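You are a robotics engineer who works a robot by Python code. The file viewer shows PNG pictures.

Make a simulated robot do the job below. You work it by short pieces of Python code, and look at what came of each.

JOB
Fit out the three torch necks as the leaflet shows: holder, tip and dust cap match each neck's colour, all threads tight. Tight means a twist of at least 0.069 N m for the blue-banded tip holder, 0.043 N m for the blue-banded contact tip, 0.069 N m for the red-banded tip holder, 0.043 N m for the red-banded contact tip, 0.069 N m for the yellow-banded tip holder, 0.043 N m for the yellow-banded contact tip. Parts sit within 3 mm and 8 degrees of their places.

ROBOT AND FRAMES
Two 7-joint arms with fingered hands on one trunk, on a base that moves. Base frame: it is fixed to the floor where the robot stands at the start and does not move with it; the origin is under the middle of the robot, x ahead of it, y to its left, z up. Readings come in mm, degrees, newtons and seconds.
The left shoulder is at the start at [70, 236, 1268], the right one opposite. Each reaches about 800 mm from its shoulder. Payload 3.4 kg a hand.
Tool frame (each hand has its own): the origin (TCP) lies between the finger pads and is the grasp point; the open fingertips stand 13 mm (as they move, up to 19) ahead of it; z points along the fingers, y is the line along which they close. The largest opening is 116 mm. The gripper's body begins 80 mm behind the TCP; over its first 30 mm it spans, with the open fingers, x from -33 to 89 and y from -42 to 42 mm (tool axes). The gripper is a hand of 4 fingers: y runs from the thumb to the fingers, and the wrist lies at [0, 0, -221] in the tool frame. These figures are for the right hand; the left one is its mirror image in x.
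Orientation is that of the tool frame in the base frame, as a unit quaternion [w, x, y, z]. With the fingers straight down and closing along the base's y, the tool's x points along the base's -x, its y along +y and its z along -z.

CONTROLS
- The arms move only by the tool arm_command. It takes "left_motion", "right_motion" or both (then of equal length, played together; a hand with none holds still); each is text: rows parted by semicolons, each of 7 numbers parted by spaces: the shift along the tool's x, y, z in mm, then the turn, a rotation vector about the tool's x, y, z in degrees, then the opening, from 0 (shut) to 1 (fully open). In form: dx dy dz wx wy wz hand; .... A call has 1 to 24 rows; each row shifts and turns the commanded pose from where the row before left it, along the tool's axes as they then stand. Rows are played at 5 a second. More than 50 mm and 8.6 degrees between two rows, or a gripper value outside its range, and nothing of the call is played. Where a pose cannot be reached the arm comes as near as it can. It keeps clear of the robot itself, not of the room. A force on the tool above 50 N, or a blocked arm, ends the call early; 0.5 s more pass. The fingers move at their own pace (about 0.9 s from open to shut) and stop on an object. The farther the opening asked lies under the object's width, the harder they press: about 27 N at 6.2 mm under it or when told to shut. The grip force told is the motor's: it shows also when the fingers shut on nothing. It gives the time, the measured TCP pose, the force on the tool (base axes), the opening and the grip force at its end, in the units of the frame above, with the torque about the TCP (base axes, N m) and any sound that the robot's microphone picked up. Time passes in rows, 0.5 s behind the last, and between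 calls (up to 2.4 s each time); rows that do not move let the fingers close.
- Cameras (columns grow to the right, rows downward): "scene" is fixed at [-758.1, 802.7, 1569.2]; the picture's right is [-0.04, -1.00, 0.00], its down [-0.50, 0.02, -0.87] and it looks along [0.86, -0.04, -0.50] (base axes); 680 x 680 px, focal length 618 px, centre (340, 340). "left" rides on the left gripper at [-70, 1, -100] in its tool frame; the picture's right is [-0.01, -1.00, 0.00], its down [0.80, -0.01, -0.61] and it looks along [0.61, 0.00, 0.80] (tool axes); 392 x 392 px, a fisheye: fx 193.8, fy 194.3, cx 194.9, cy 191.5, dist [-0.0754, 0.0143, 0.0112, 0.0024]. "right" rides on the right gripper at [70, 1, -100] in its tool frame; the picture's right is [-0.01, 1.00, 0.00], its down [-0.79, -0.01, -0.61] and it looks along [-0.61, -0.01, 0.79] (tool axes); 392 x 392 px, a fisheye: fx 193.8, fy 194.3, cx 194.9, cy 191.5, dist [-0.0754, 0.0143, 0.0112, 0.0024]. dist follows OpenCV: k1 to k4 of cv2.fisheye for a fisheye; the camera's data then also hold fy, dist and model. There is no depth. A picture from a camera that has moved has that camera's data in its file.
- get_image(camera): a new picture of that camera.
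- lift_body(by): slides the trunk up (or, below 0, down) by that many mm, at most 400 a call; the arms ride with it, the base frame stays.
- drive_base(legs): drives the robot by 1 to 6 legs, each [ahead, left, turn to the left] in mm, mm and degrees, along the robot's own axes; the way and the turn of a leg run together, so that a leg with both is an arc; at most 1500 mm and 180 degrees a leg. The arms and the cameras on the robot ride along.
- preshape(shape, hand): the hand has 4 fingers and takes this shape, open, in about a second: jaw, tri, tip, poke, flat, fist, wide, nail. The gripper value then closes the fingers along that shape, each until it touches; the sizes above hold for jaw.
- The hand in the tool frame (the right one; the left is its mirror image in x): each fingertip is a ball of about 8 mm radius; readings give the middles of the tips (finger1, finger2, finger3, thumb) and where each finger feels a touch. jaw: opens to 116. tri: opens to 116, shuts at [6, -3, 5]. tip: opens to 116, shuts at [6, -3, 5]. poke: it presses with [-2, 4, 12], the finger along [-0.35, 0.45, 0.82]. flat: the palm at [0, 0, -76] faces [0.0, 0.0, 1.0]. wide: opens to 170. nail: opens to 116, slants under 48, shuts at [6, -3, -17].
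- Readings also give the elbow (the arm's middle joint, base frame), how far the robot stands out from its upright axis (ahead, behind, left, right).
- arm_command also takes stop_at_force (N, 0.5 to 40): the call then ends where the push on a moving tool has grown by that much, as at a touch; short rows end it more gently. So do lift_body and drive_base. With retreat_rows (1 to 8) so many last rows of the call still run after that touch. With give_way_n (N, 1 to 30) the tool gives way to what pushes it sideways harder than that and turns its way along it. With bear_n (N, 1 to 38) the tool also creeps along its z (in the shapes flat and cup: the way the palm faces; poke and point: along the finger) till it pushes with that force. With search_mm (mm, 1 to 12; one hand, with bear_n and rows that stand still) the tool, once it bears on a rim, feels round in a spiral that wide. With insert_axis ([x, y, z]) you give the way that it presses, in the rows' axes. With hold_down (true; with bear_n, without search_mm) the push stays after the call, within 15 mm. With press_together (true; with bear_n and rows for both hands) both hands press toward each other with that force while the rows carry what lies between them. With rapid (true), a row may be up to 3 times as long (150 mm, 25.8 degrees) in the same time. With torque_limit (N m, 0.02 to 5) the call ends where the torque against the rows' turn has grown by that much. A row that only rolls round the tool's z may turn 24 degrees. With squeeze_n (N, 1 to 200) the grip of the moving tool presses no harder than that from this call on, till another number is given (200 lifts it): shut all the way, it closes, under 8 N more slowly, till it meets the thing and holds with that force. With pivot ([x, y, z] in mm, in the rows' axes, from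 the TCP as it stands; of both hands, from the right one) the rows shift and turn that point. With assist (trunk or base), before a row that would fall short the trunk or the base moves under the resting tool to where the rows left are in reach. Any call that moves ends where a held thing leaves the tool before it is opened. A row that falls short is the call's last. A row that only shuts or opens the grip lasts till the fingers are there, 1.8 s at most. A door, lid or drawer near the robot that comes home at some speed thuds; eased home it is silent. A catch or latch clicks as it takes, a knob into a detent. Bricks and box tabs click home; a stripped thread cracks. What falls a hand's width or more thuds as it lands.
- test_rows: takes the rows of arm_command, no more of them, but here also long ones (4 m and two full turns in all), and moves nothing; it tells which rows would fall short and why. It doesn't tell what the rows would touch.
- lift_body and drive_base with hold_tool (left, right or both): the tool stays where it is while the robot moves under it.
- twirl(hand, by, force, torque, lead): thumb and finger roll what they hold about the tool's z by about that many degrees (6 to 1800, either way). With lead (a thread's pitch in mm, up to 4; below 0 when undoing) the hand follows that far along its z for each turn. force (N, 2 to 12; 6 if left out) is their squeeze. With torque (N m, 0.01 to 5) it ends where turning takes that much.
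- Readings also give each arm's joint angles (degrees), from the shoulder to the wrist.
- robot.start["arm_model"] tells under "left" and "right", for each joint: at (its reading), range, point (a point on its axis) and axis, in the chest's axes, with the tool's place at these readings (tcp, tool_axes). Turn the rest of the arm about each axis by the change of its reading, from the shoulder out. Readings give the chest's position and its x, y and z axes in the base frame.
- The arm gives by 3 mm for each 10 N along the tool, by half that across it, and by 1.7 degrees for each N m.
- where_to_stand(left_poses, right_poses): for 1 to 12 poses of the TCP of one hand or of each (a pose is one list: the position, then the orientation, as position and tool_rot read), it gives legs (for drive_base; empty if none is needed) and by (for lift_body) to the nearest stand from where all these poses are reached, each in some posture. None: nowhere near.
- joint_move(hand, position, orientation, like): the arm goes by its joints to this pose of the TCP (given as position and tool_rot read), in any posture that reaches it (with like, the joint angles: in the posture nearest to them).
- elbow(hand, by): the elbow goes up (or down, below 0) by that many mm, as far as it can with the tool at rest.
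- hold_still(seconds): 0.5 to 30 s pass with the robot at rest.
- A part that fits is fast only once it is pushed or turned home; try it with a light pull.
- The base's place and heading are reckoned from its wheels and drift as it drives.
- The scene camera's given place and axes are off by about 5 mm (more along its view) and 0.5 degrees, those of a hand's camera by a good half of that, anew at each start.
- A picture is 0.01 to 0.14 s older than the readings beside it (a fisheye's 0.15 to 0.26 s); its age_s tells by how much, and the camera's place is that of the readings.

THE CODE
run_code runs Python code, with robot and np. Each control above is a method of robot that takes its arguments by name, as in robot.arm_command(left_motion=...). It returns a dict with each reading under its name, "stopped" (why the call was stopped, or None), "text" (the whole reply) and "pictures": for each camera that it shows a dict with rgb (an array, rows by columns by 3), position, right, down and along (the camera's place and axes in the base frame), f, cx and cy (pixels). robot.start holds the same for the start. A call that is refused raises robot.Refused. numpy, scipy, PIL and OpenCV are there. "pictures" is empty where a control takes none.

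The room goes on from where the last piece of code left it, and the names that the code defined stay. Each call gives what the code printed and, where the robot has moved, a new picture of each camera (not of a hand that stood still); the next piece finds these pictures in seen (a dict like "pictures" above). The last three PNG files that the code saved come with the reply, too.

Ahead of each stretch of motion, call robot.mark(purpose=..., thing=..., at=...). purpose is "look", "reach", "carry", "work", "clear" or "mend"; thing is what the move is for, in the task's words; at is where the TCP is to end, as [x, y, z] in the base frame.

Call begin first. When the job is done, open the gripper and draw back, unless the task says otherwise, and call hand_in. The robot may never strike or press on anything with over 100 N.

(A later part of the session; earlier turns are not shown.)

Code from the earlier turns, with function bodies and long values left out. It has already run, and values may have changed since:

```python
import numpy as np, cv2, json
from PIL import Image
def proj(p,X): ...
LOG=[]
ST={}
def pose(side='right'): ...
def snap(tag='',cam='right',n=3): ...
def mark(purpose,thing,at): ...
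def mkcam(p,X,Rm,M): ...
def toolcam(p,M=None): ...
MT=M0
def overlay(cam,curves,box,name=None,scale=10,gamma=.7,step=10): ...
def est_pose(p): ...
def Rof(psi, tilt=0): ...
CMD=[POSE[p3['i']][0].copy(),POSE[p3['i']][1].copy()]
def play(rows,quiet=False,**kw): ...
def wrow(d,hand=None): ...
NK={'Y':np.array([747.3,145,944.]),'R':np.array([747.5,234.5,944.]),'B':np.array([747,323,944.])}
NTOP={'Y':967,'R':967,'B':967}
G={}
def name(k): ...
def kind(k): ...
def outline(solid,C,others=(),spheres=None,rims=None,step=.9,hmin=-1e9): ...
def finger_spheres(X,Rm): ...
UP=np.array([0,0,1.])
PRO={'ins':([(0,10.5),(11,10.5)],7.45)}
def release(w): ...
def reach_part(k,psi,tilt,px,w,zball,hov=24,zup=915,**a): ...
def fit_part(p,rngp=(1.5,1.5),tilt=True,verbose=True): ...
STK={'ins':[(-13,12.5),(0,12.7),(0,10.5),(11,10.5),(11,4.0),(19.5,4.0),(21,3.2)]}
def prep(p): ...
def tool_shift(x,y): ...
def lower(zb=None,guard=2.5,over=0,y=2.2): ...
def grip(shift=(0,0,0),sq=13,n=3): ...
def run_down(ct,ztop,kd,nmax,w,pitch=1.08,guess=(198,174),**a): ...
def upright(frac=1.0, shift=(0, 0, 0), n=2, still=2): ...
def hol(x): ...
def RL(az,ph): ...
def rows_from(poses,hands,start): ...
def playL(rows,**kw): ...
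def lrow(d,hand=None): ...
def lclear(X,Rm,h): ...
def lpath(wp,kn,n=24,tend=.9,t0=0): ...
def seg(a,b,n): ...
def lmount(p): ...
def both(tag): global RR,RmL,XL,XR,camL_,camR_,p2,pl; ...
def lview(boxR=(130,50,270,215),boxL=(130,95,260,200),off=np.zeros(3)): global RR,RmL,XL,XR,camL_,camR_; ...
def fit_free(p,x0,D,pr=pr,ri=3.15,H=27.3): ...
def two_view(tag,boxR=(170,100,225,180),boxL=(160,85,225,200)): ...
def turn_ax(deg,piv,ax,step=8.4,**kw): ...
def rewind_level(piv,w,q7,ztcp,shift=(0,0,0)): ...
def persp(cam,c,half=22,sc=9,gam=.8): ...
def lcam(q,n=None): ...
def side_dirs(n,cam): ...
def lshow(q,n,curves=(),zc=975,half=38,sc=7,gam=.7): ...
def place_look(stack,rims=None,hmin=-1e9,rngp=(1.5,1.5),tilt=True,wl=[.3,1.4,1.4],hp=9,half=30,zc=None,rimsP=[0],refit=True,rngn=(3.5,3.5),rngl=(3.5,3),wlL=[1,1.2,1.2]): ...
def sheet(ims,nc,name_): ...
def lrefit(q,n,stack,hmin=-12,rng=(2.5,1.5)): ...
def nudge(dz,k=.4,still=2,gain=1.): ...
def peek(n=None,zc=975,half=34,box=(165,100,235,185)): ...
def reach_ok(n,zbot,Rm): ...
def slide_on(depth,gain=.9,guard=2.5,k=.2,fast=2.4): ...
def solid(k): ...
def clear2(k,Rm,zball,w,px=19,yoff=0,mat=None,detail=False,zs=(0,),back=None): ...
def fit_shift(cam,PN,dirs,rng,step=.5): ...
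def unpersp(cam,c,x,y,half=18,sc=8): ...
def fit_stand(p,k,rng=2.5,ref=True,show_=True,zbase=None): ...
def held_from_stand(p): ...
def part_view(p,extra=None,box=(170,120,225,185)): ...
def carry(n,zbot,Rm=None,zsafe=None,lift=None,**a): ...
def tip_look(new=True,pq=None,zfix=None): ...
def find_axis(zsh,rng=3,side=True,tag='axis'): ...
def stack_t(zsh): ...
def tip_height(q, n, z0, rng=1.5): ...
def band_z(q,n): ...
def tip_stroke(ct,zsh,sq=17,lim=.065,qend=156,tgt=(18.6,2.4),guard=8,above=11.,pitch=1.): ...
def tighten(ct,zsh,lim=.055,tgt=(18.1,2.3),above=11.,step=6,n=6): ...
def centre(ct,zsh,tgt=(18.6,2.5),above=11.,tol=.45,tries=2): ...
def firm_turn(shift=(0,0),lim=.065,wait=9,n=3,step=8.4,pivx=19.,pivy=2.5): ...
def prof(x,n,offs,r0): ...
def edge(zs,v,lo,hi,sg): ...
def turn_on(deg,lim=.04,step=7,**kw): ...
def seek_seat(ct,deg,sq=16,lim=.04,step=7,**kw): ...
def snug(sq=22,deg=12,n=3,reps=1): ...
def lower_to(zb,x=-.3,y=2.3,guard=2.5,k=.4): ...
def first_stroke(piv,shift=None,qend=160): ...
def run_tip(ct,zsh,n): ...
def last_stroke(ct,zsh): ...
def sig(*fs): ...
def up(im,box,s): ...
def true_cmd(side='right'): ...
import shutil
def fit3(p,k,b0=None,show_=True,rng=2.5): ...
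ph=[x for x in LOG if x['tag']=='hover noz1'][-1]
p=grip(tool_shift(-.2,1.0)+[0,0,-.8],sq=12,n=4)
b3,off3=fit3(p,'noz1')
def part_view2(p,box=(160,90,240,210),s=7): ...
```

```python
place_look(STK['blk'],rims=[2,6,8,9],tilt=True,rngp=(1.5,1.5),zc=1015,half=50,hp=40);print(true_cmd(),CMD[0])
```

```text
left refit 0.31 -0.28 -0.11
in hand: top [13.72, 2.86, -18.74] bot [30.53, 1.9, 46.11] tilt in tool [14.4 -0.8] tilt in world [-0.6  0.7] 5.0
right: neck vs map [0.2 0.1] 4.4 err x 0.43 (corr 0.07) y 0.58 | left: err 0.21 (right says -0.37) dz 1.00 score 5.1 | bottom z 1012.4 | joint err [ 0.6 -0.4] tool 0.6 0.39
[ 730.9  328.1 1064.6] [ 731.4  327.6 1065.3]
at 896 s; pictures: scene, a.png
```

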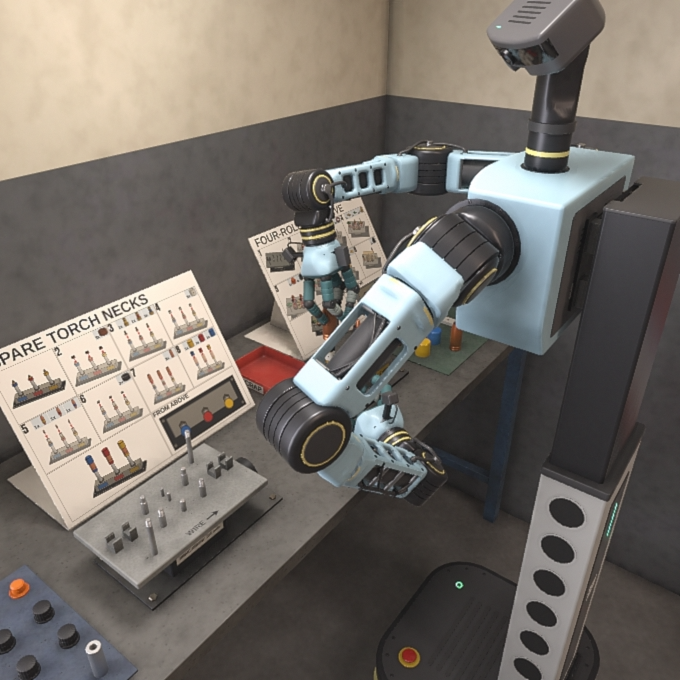

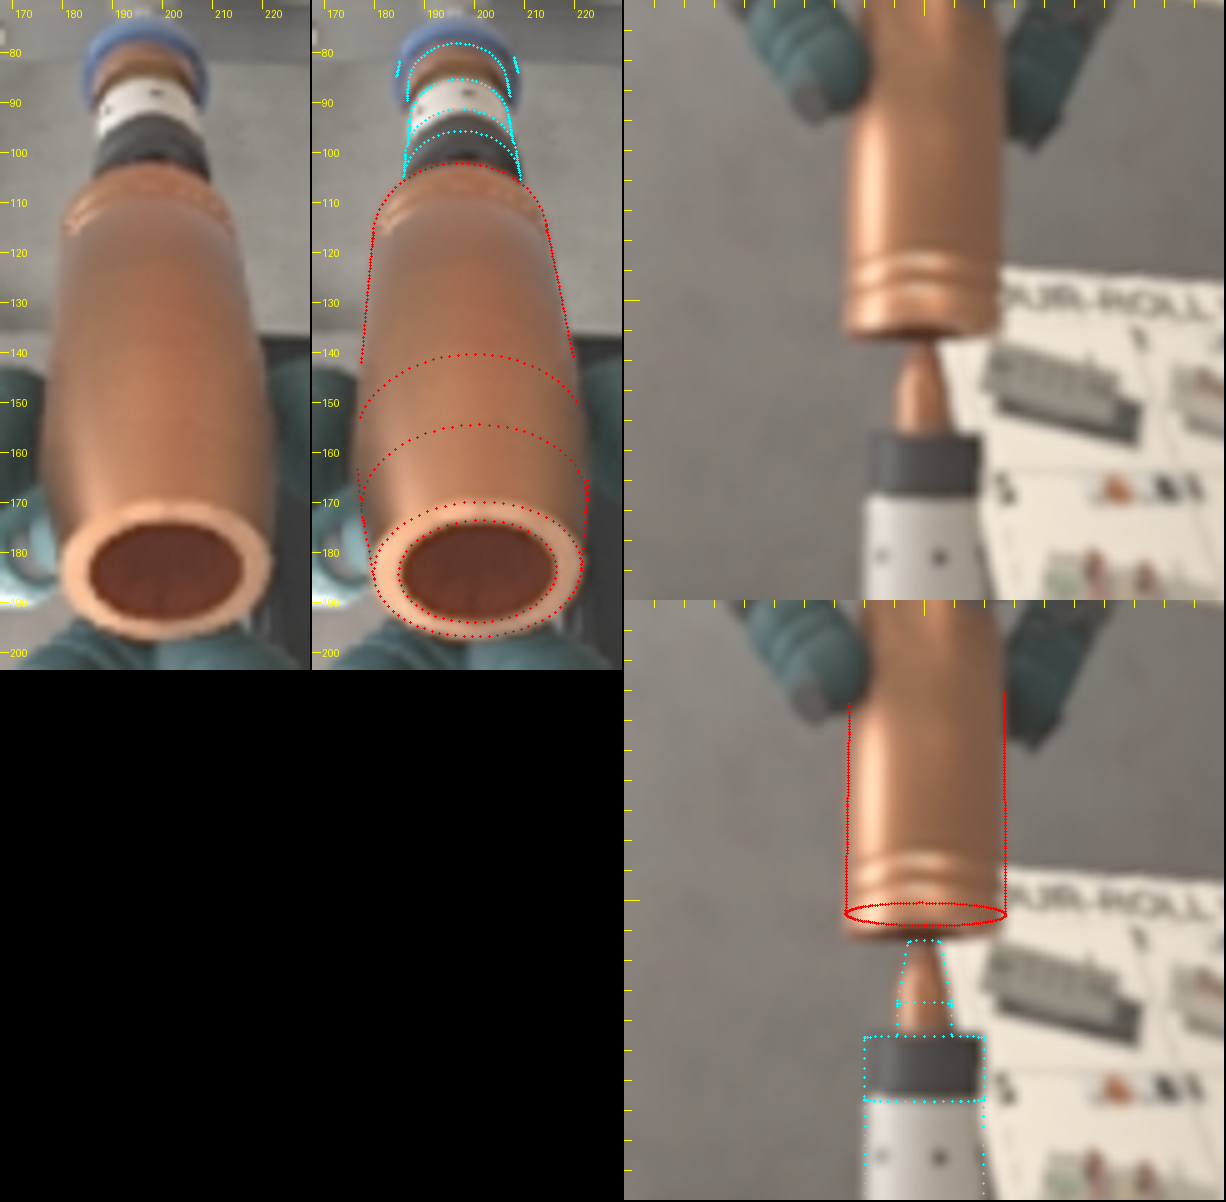

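```python
G['err']=tool_shift(1.2,.4)
nudge(14);print(ST['stopped'],pose()[0])
place_look(STK['blk'],rims=[2,6,8],tilt=True,rngp=(.5,.5),zc=998,half=32,hp=40,rngl=(1.5,3))
```

```text
lag [ 0.2  1.4 -1.4]
None [ 732.6  326.9 1050.2]
left refit -0.02 0.28 -0.19
in hand: top [13.74, 2.9, -18.74] bot [30.45, 1.87, 46.14] tilt in tool [14.3 -0.9] tilt in world [-0.8  0.8] 4.8
right: neck vs map [ 1.  -0.4] 5.0 err x -0.15 (corr -0.83) y 0.06 | left: err -0.11 (right says -0.12) dz 1.91 score 5.0 | bottom z 999.9 | joint err [-0.6  0. ] tool -0.63 -0.01
at 897 s; pictures: scene, right, a.png
```

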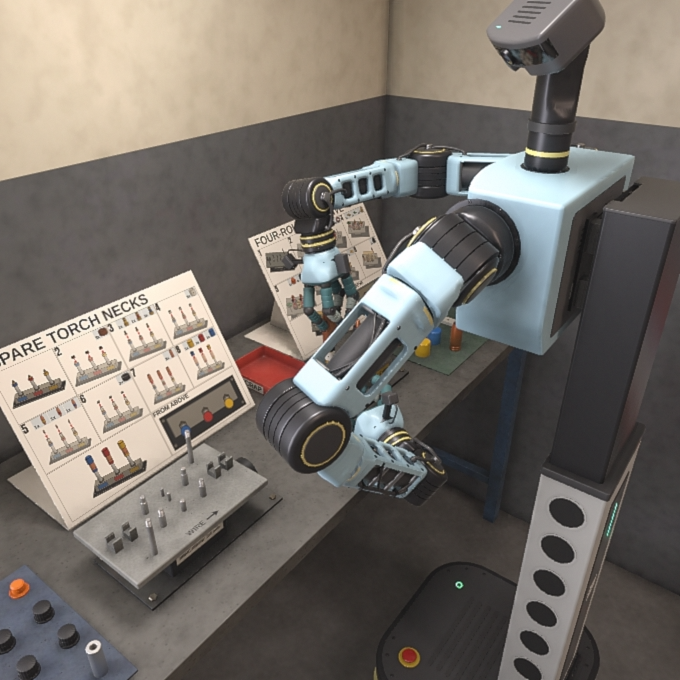

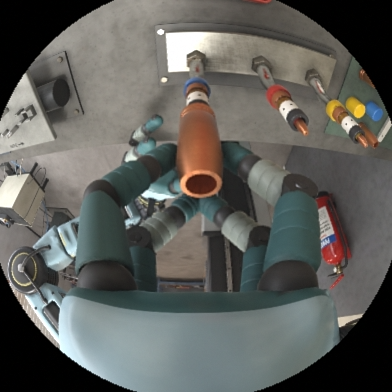

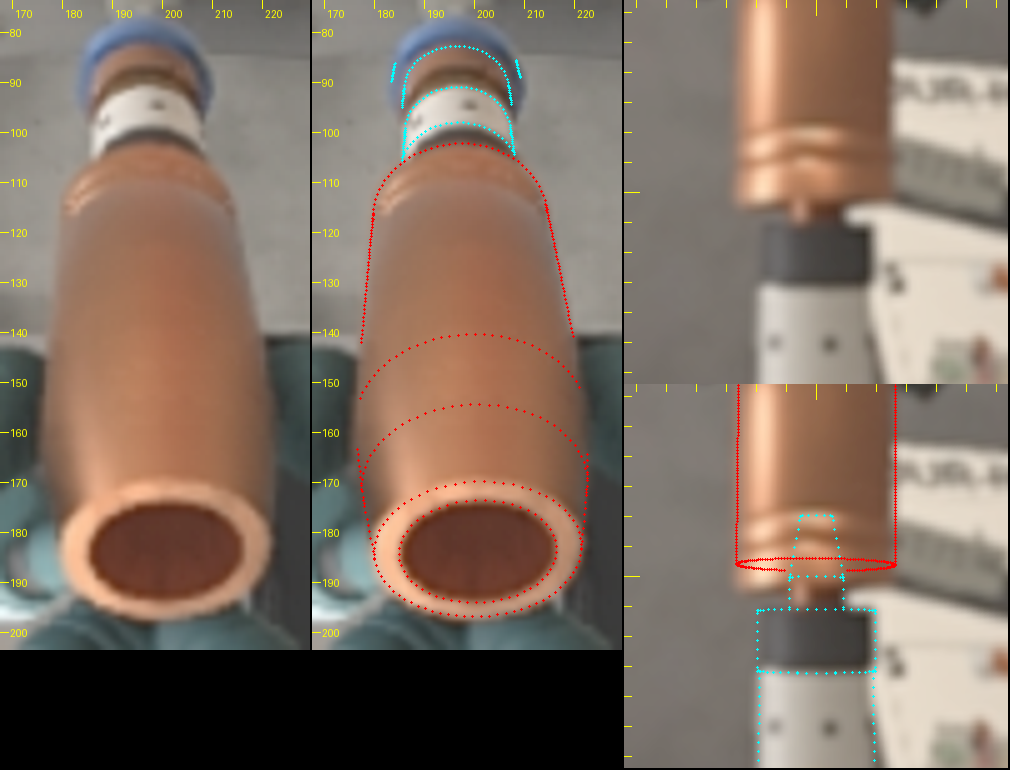

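```python
G['bot']=G['bot']+G['dn']*2.0
G['err']=tool_shift(.45,.1)
r=slide_on(52,guard=3,fast=2.6);p,q=peek(zc=975,half=45,box=(160,70,240,210))
```

```text
lag [ 0.4 -0.7  0.1]
  (cmd was [733.6 327.8 998.5] )
t 901.9 tcp [ 734.7  330.  1008.6] psi 359.8 lean 15.2 off cmd [0. 0. 0.] [-0.12, 0.17, -0.2] F [-0.3  0.1 -0.9] T [-0.035, 0.01, -0.01] w 13.5 gf 12.1 stop stopped in row 22 (right hand): the force on the tool changed by as much as was asked; the commanded pose now lies on the row's line, as far along as the tool got
  tips [[19.3, 19.9, 4.7], [-18.8, 7.4, 4.2], [-18.8, -3.1, 4.2], [17.7, -17.1, 4.9]] q [82.2, -7.3, -90.4, 76.5, -82.7, 90.5, -6.4] elbow [ 731.   28. 1233.]
  > right_touch: [[18.3, 14.4, 3.6], -, -, [18.4, -12.3, 3.5]]
  > stopped in row 22 (right hand): the force on the tool changed by as much as was asked; the commanded pose now lies on the row's line, as far along as the tool got
bottom [752.  328.  954.1]
at 902 s; pictures: scene, right, a.png
```

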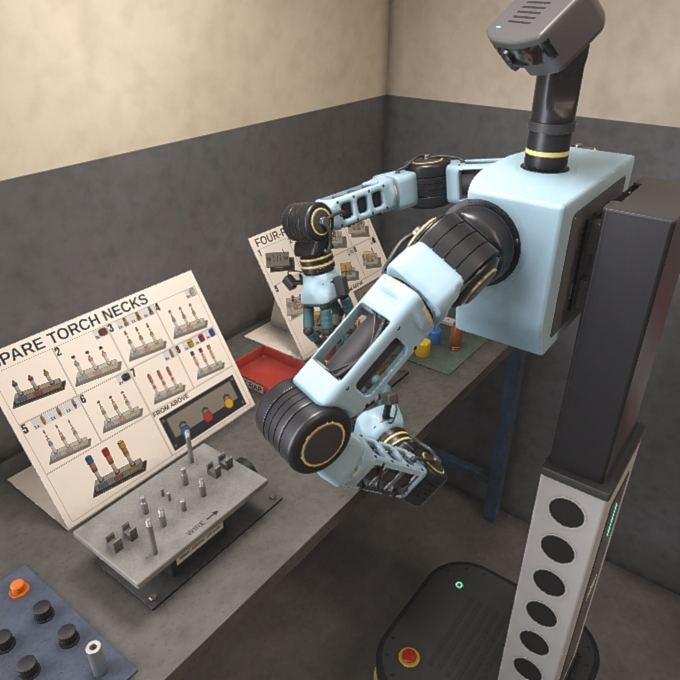

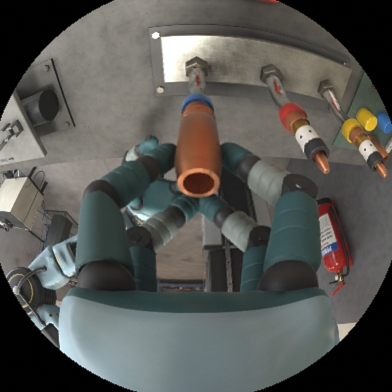

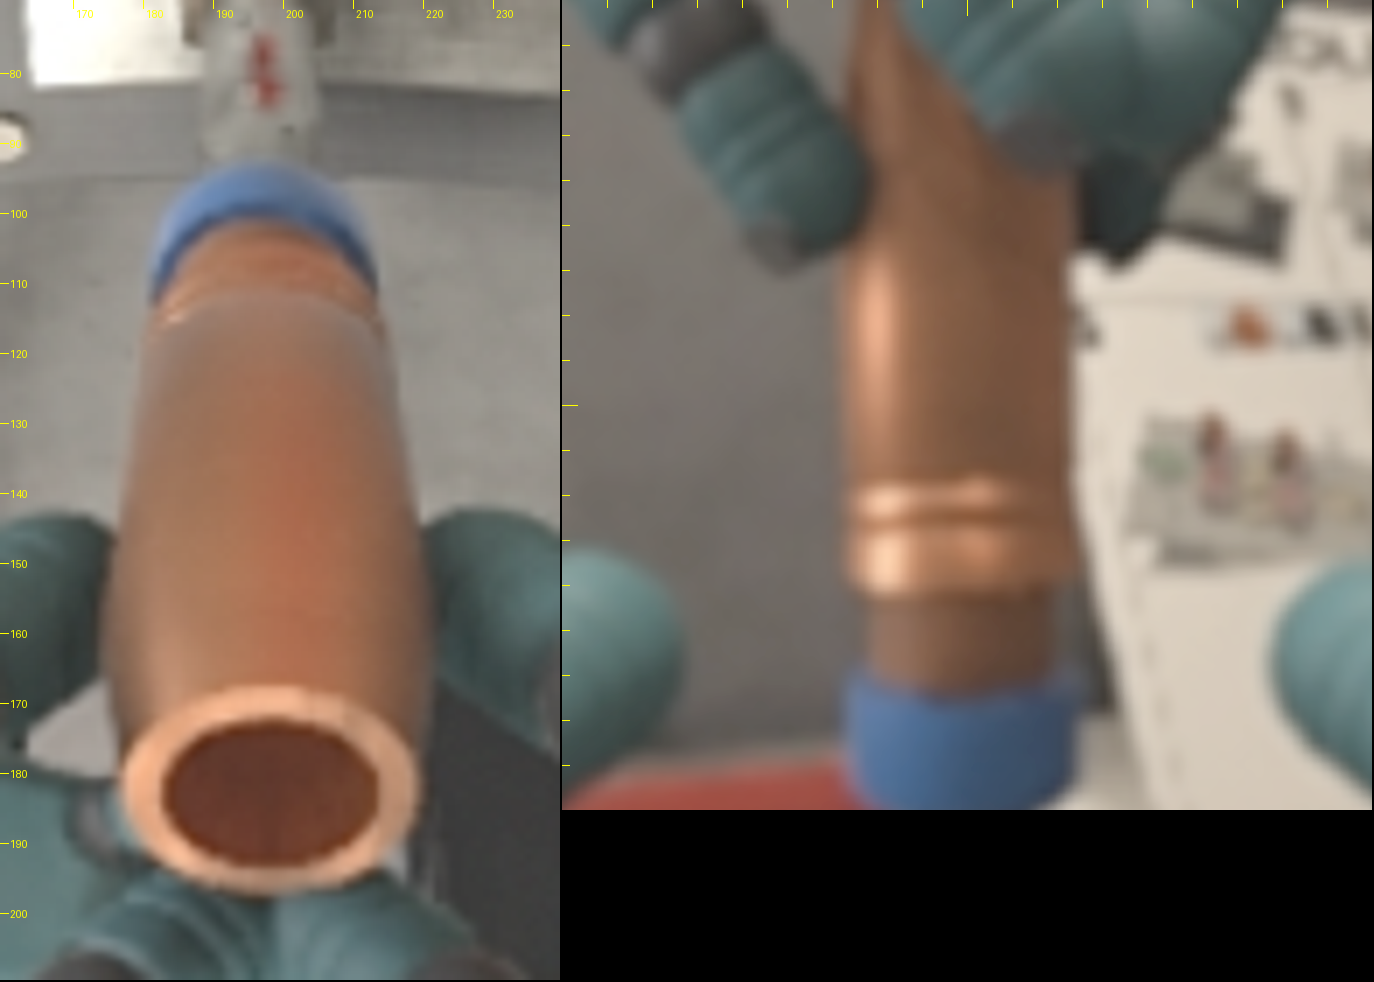

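```python
G['bot']=G['bot']-G['dn']*2.0
G['p']=p;fit_part(p,rngp=(2,2),tilt=True);X,Rm=est_pose(p);print('top',X+Rm@G['top'],'bot',X+Rm@G['bot'],NK['B'],'cmd',true_cmd(),X)
prep(p);cam=mkcam(p,X,Rm,MT);cam['wl']=[.3,1.4,1.4]
COLLAR=[(-17,12.8),(0,13.0)]
Q=outline((NK['B'],UP,COLLAR,0),cam['position'],[(X+Rm@G['bot'],-(Rm@G['dn']),*PRO['noz'])],finger_spheres(X,Rm),[0,1],step=.7)
d2,s2=fit_shift(cam,Q,[np.array([1.,0,0]),np.array([0,1.,0])],(3,3));print('collar',d2,s2)
sheet(part_view2(p,(160,80,240,210))+[overlay(cam,[Q[0]+d2],(160,80,240,210),None,7)],3,'a.png')
```

```text
in hand: top [14.33, 1.58, -18.74] bot [30.7, 2.16, 46.23] tilt in tool [14.   0.5] tilt in world [-1.  -0.7] 4.8
top [ 753.3  328.4 1023.3] bot [752.2 327.7 956.3] [749.3 326.2 945. ] cmd [ 733.7  327.8 1010.1] [ 734.6  330.  1008.9]
collar [-1.5  2.2  0. ] 5.600490609111983
at 902 s; pictures: scene, a.png
```

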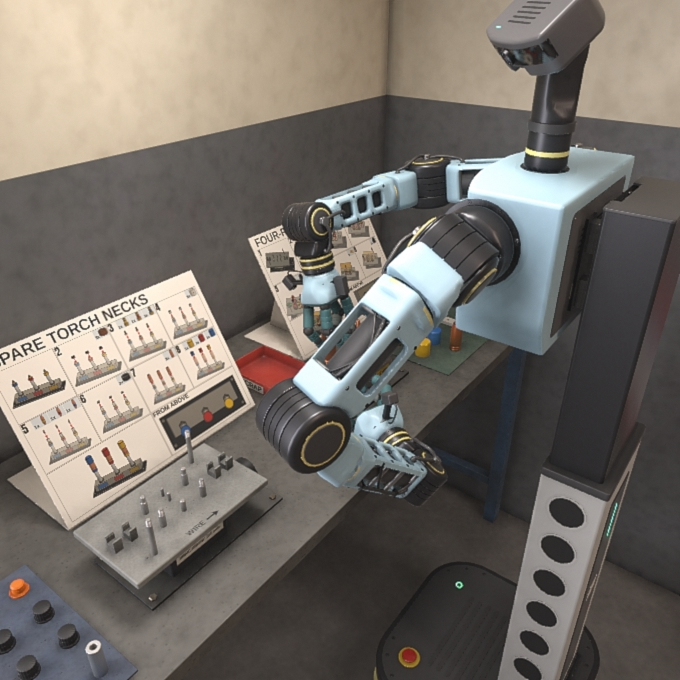

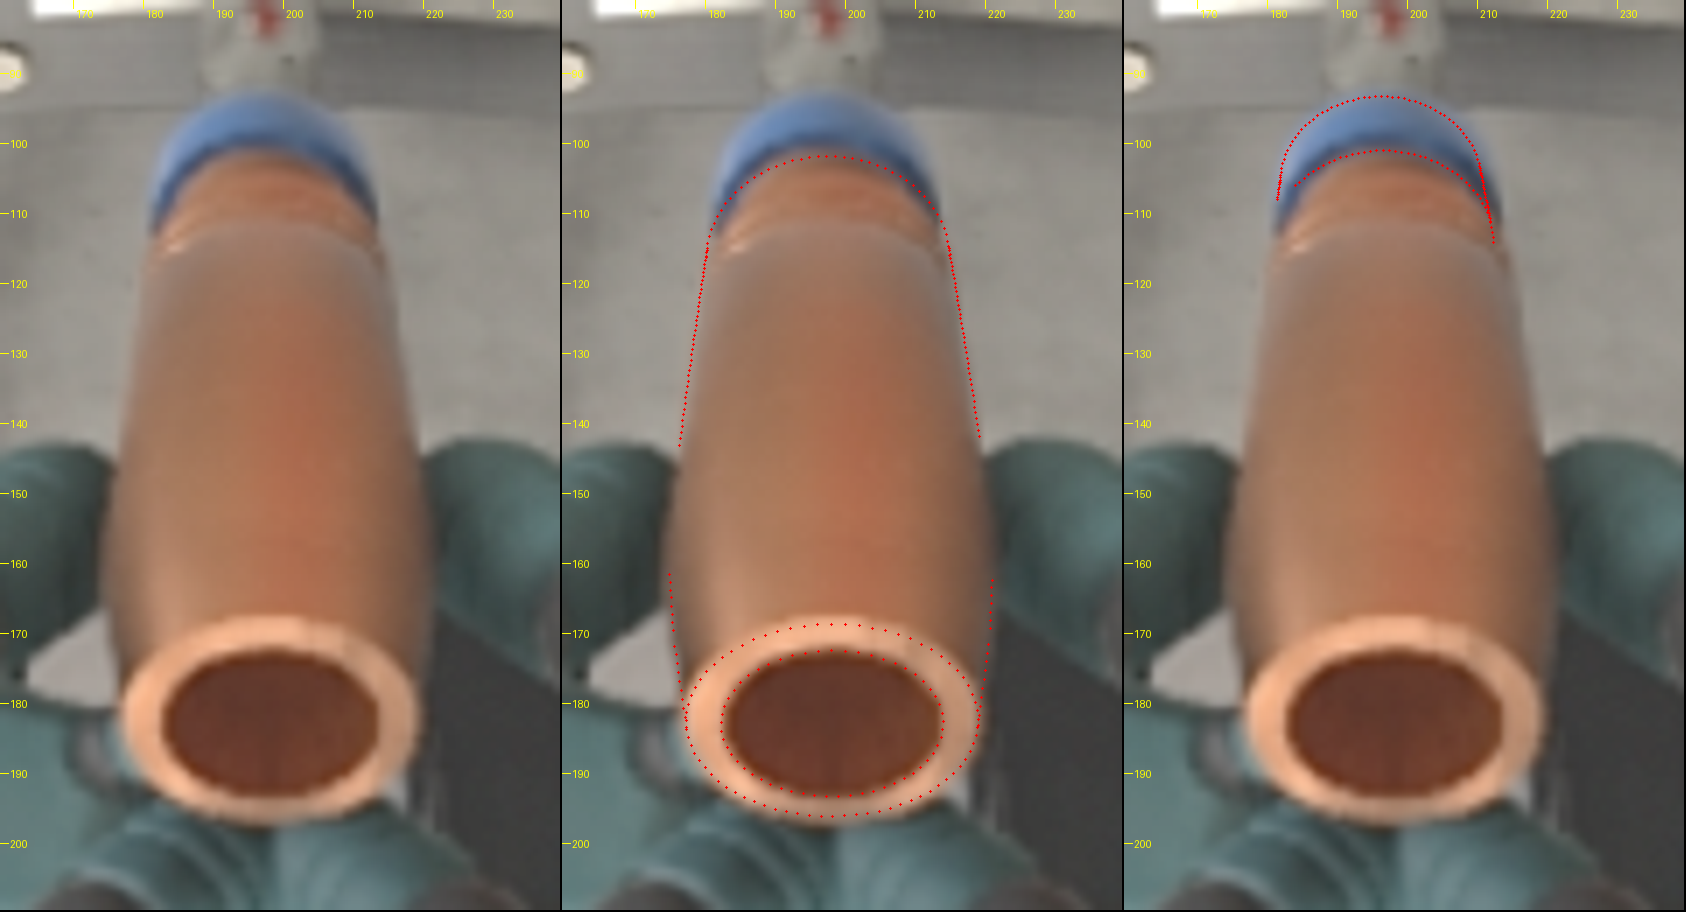

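```python
CMD[0]=true_cmd();mark('work',name('noz1'),CMD[0]-[0,0,12])
r=play([wrow([-.7,-.5,0]),wrow([0,0,0])]+[wrow([0,0,-1.5])]*10,squeeze_n=20,stop_at_force=9)
print([l for l in r['text'].split('\n') if 'sound' in l or 'hear' in l]);p,q=peek(zc=975,half=45,box=(160,70,240,210))
```

```text
(cmd was [733.  327.3 995.1] )
t 904.9 tcp [ 733.6  327.8 1001.9] psi 359.8 lean 15.2 off cmd [0. 0. 0.] [-0.23, 0.2, -0.23] F [-2.2 -1.   0.4] T [-0.051, -0.016, 0.01] w 13.4 gf 19.8 stop stopped in row 12 (right hand): the force on the tool changed by as much as was asked; the commanded pose now lies on the row's line, as far along as the tool got
  tips [[19.5, 18.7, 3.6], [-18.8, 7.4, 4.2], [-18.8, -3.1, 4.2], [17.9, -16.3, 4.4]] q [81.6, -7.5, -91.2, 76.1, -83.2, 89.8, -6.7] elbow [ 725.   29. 1230.]
  > right_touch: [[18.9, 14.4, 3.6], -, -, [18.4, -11.6, 3.6]]
  > stopped in row 12 (right hand): the force on the tool changed by as much as was asked; the commanded pose now lies on the row's line, as far along as the tool got
[]
at 905 s; pictures: scene, right, a.png
```

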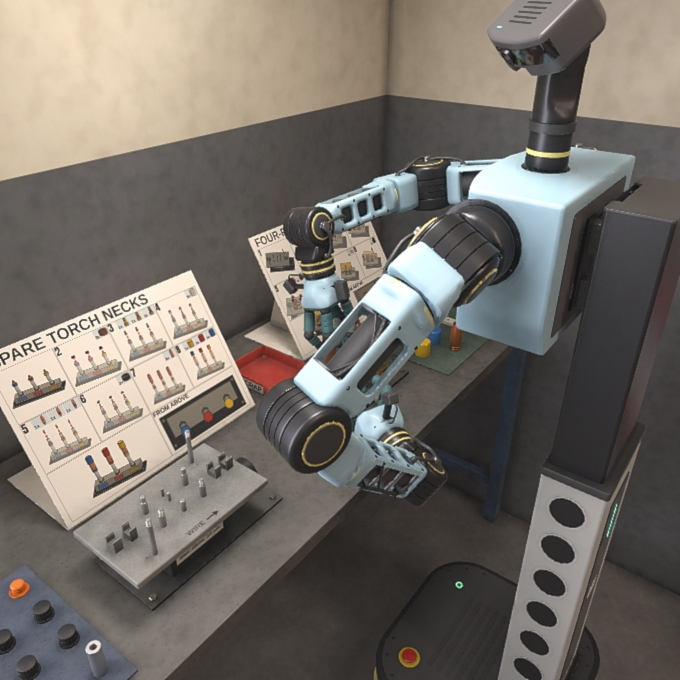

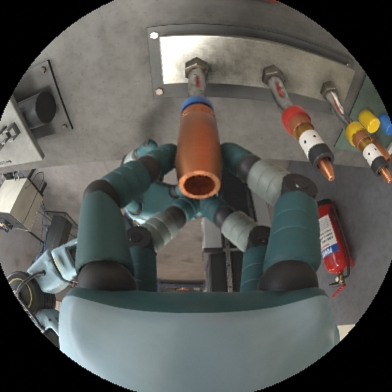

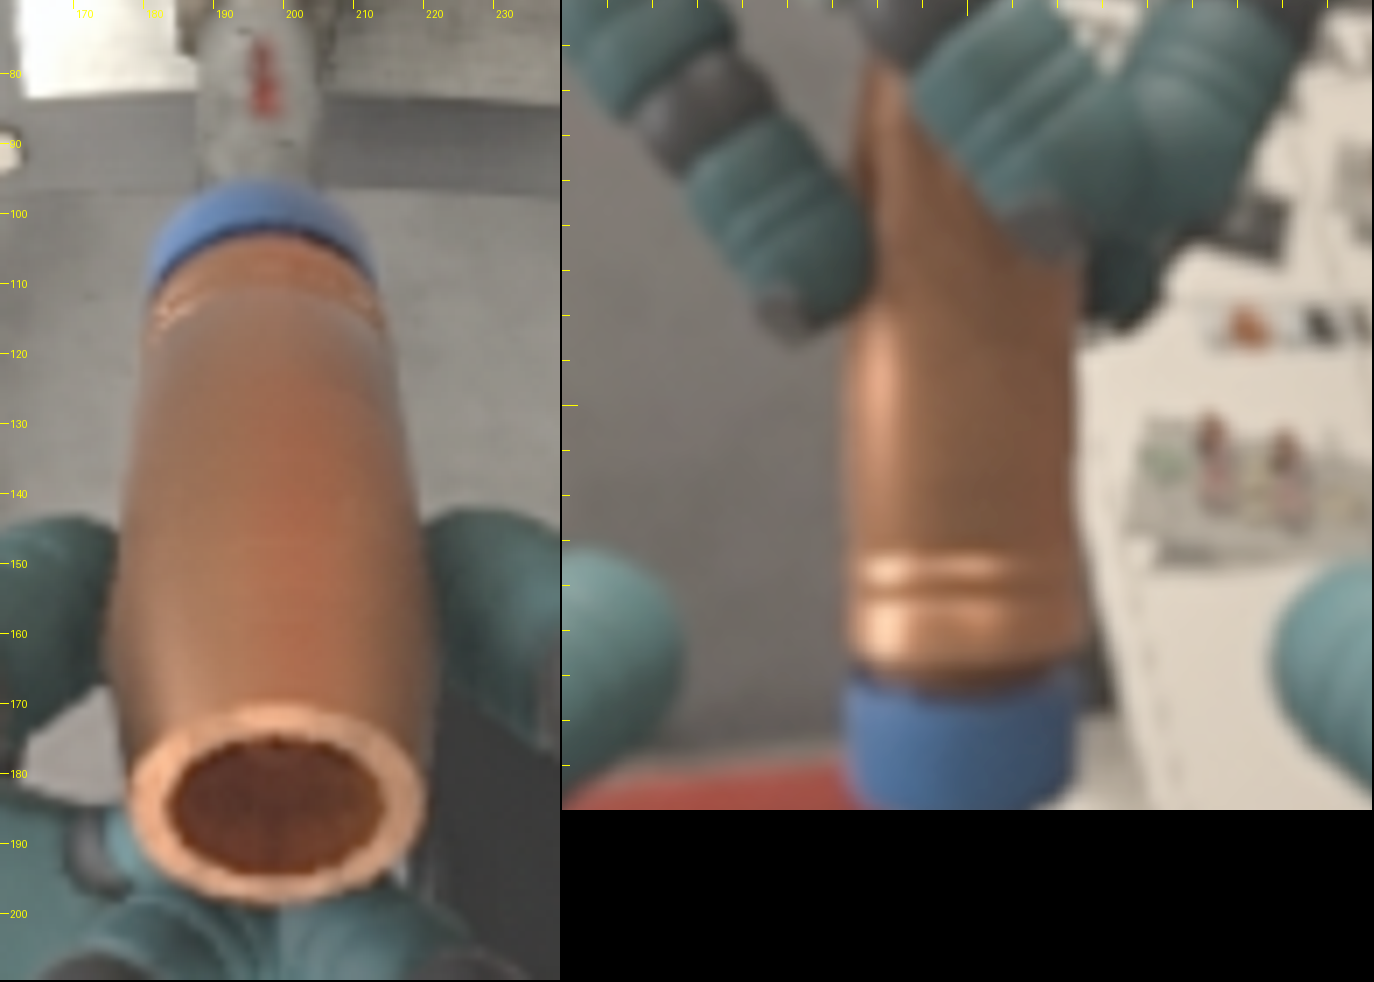

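```python
CMD[0]=true_cmd()
def sounds(r): return [l for l in r['text'].split('\n') if 'sound' in l or 'hear' in l or 'click' in l]
r=play([wrow([-.6,-.3,0])]+[wrow([0,0,-1.])]*11,squeeze_n=27,stop_at_force=18)
print(sounds(r));p,q=peek(zc=975,half=45,box=(160,70,240,210))
```

```text
t 907.6 tcp [732.4 327.6 994.6] psi 0.1 lean 14.7 off cmd [0.1 0.7 4.9] [-0.02, -0.25, 0.1] F [-3.   0.5 15.4] T [-0.024, -0.253, 0.03] w 14.4 gf 27.2 stop None
  tips [[19.5, 18.7, 3.6], [-18.8, 7.4, 4.2], [-18.8, -3.1, 4.2], [18.3, -16.2, 2.5]] q [81.0, -7.3, -91.8, 76.3, -83.9, 88.9, -6.9] elbow [ 726.   27. 1228.]
  > right_touch: [[18.7, 15.1, 3.7], -, -, [17.8, -11.1, 3.0]]
  > heard: snap
['heard: snap']
at 908 s; pictures: scene, right, a.png
```

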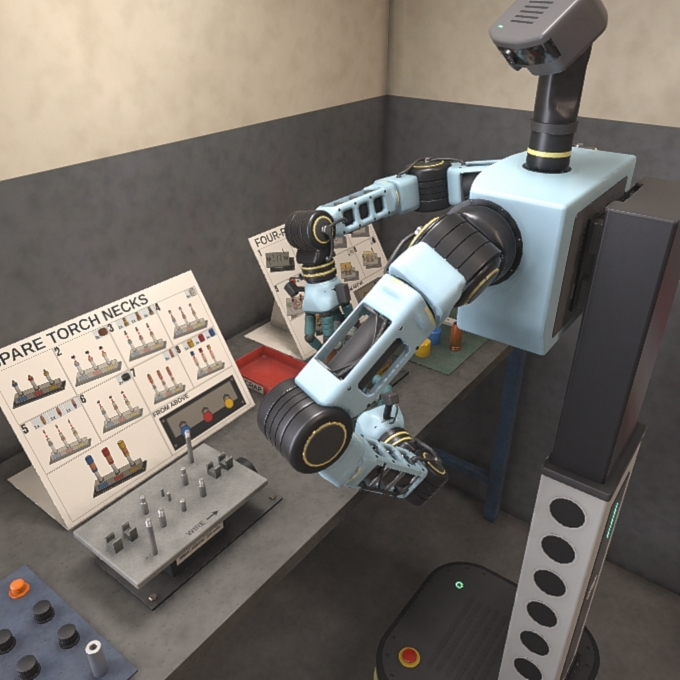

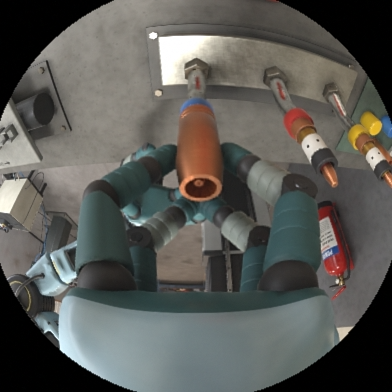

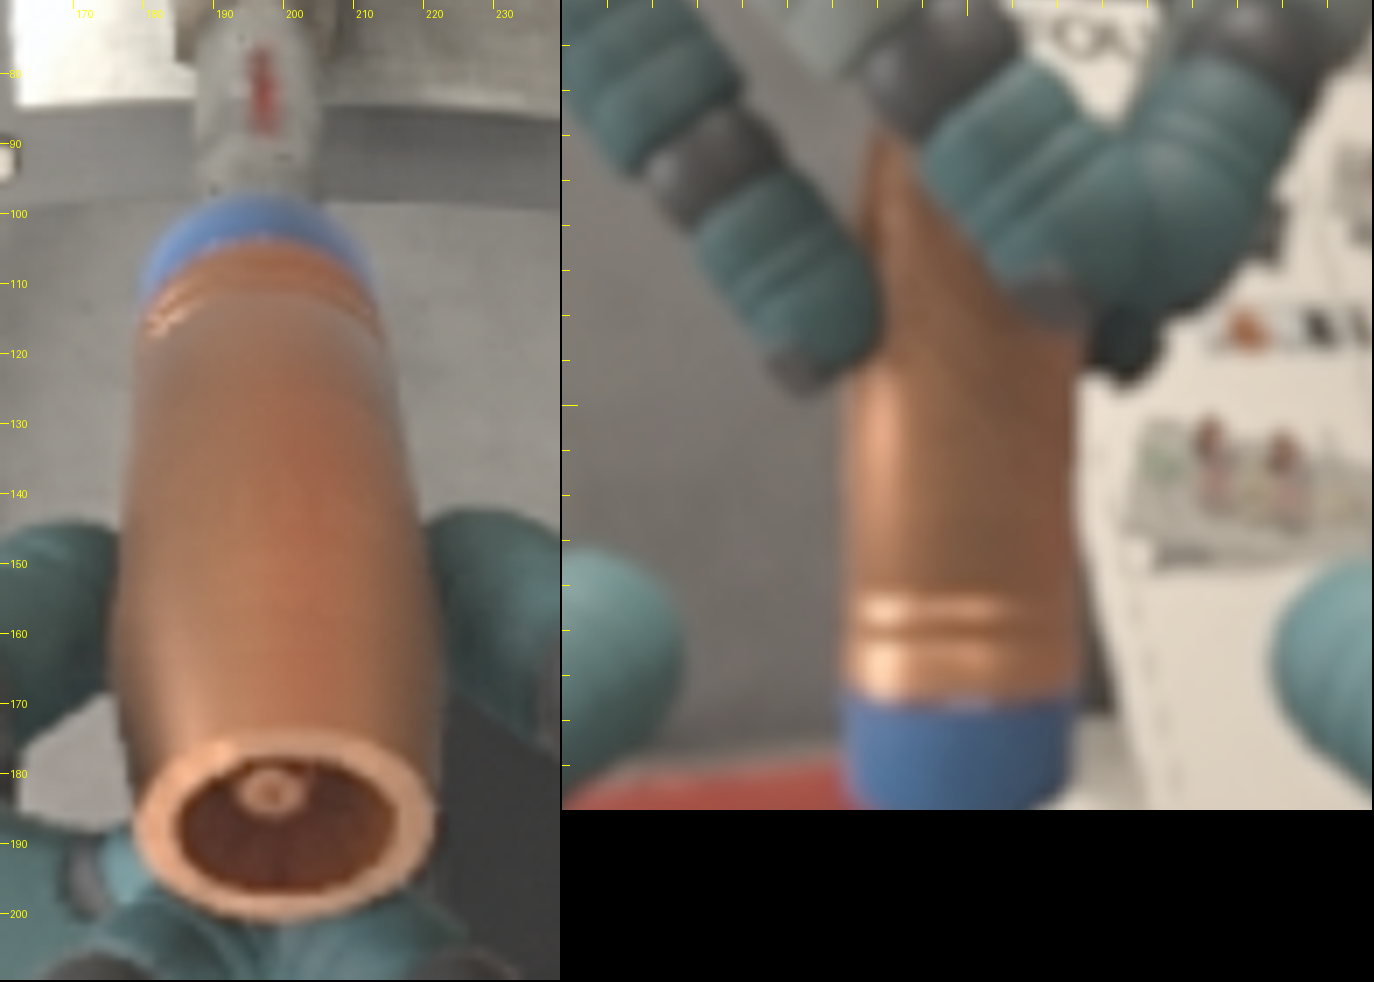

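```python
r=play([wrow([0,0,2.2])]*3+[wrow([0,0,0])]*2)
q=snap('pull side','left',5);Image.fromarray(lshow(q,'B',[],960,25,12)).save('a.png')
```

```text
t 908.7 tcp [733.1 326.4 996.8] psi 0.0 lean 15.0 off cmd [ 0.8 -0.4  0.5] [-0.03, 0.02, 0.05] F [-2.1 -0.6  2.5] T [-0.015, -0.013, 0.06] w 14.4 gf 26.9 stop None
  tips [[19.5, 18.7, 3.6], [-18.8, 7.4, 4.2], [-18.8, -3.1, 4.2], [19.0, -15.8, 3.1]] q [81.1, -7.2, -91.6, 76.5, -83.6, 89.2, -6.8] elbow [ 725.   26. 1227.]
  > right_mean force: [-1.86, -2.04, 3.32]
  > right_touch: [[19.7, 14.1, 4.1], -, -, [18.3, -12.1, 2.9]]
at 909 s; pictures: scene, a.png
```

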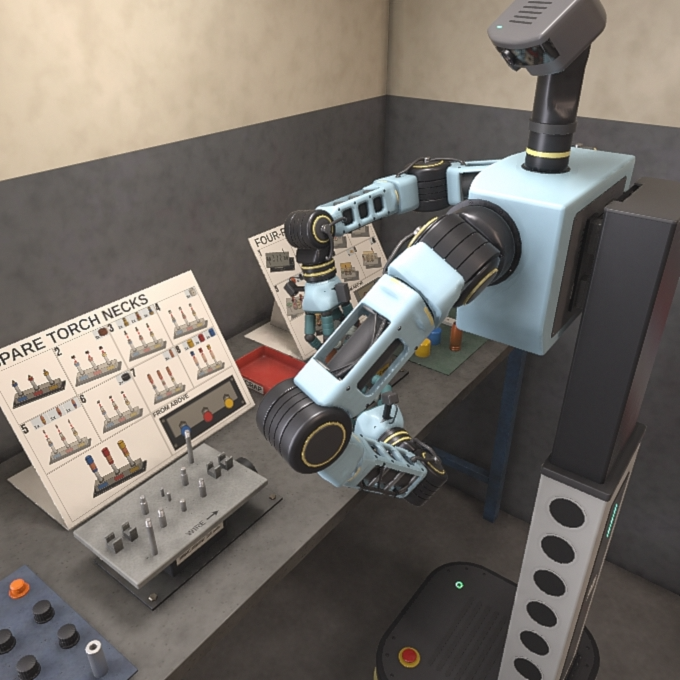

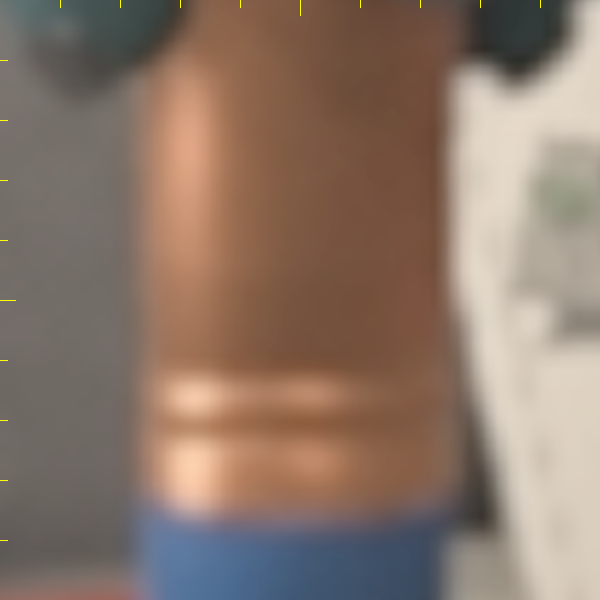

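```python
r=play([wrow([0,0,1.7])]*2+[wrow([0,0,0])]*2)
q=snap('pull side','left',5);Image.fromarray(lshow(q,'B',[],960,25,12)).save('a.png')
```

```text
t 909.6 tcp [732.3 326.2 997.7] psi 0.0 lean 15.2 off cmd [-0.  -0.7 -2. ] [-0.19, 0.21, 0.02] F [-1.5  0.9 -4.8] T [0.045, 0.102, 0.04] w 14.1 gf 27.2 stop None
  tips [[19.5, 18.7, 3.6], [-18.8, 7.4, 4.2], [-18.8, -3.1, 4.2], [19.4, -16.2, 3.9]] q [81.2, -7.1, -91.5, 76.6, -83.4, 89.3, -6.8] elbow [ 725.   26. 1227.]
  > right_mean force: [-2.22, -1.26, -4.19]
  > right_touch: [[19.0, 14.5, 4.4], -, -, [18.7, -12.1, 4.3]]
at 910 s; pictures: scene, a.png
```

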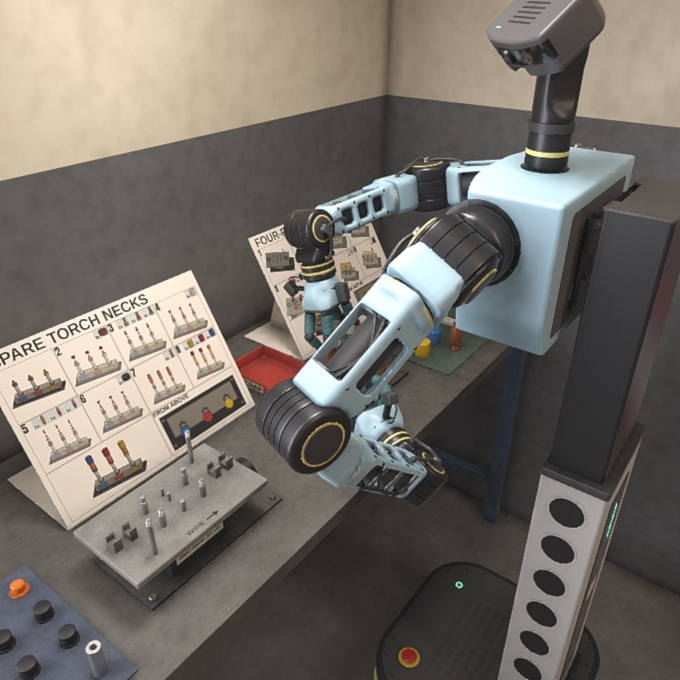

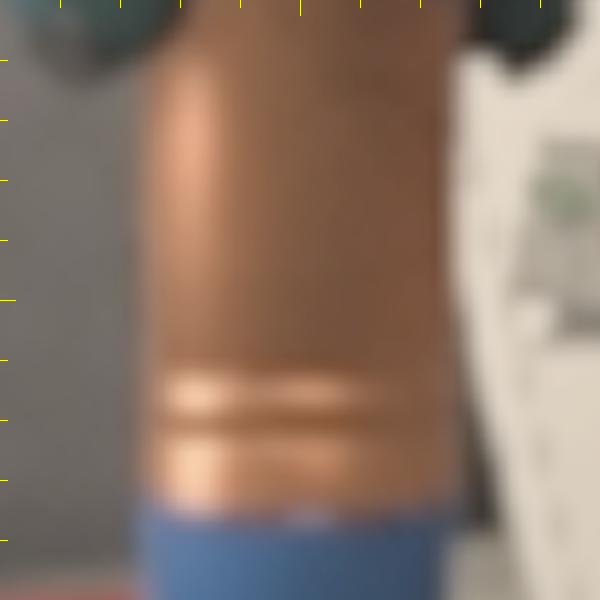

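```python
release(42);NTOP['B']=1012.5;NR=13.5;CMD[0]=true_cmd()
p=reach_part('noz2',360,15,19,42,867,hov=35,zup=950,first=3)
print(true_cmd(),CMD[0]);shutil.copy('a.png','b.png');fit_stand(p,'noz2',ref=False,rng=3);b3,off3=fit3(p,'noz2')
```

```text
Traceback (most recent call last):
  File "code46", line 32, in reach_part
    go(wps+[top,Xg+[0,0,hov]],Rg,hand=w/116,skip=(k,),**a)
    ~~^^^^^^^^^^^^^^^^^^^^^^^^^^^^^^^^^^^^^^^^^^^^^^^^^^^^
  File "code89", line 8, in go
    c=path_clear(rows,skip,held,first);print('rows',len(rows),'clear %.1f'%c[0],c[1:])
  File "code46", line 3, in path_clear
    X,Rm=CMD[0].copy(),CMD[1].copy();best=(999,'',0);h=HAND['right'];ob=obstacles(skip)
                                                                        ~~~~~~~~~^^^^^^
  File "code38", line 11, in obstacles
    if j not in skip: o.append((j,NK[j][0],NK[j][1],NR[j],NTOP[j]))
                                                    ~~^^^
TypeError: 'float' object is not subscriptable
at 912 s; pictures: scene, right
```

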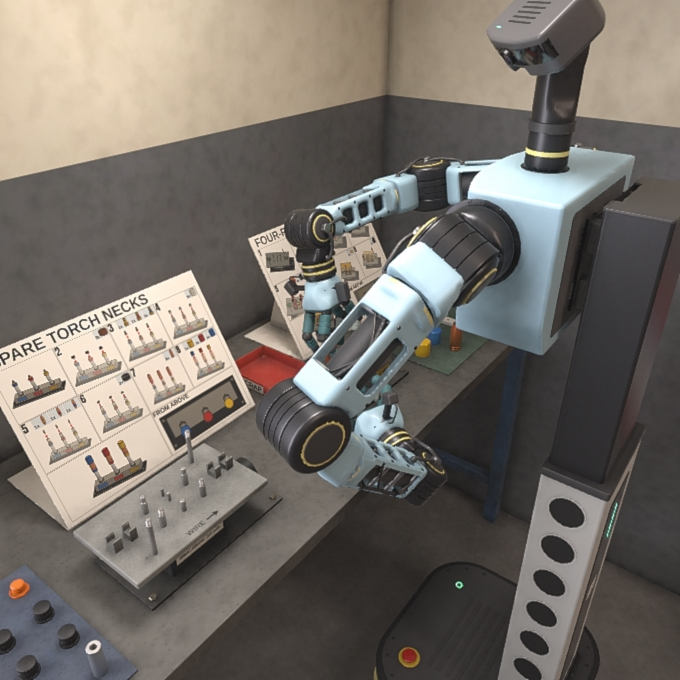

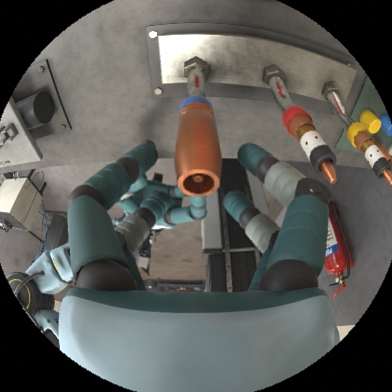

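```python
NR={'B':13.5,'R':13.5,'Y':13.5};CMD[0]=true_cmd()
p=reach_part('noz2',360,15,19,42,867,hov=35,zup=950,first=3)
print(true_cmd(),CMD[0]);shutil.copy('a.png','b.png');fit_stand(p,'noz2',ref=False,rng=3);b3,off3=fit3(p,'noz2')
```

```text
rows 15 clear 22.5 ('B', 3)
t 915.9 tcp [662.2 -68.2 914.3] psi 359.9 lean 15.1 off cmd [0.5 0.3 2.6] [-0.0, 0.11, -0.11] F [1.  0.5 0.4] T [-0.009, -0.02, 0.0] w 43.1 gf 0.1 stop None
  tips [[18.8, 29.5, 4.2], [-18.8, 29.5, 3.6], [-18.3, -29.1, 3.7], [18.9, -28.6, 4.3]] q [65.6, 76.8, -94.9, 130.5, -100.8, 80.9, -35.6] elbow [ 541. -293. 1229.]
  > right_mean force: [-0.04, 0.09, 0.06]
noz2 seen [678.9 -66.6 891.4] vs map [0.2 1.9] radii [10.6  7.7] score 6.5 pinch [678.9 -66.9 905. ]
[661.7 -68.  912.6] [661.7 -68.4 911.7]
noz2 at [678.9 -66.5 824.4] vs map [0.2 1.9] 4.8 | from pinch: x -0.16 y -0.37 pinch z 905.7
noz2 at [679.  -66.5 824.5] 4.79 | from pinch: x -0.06 y -0.37 pinch above base 81.2
at 916 s; pictures: scene, right, b.png, a.png
```

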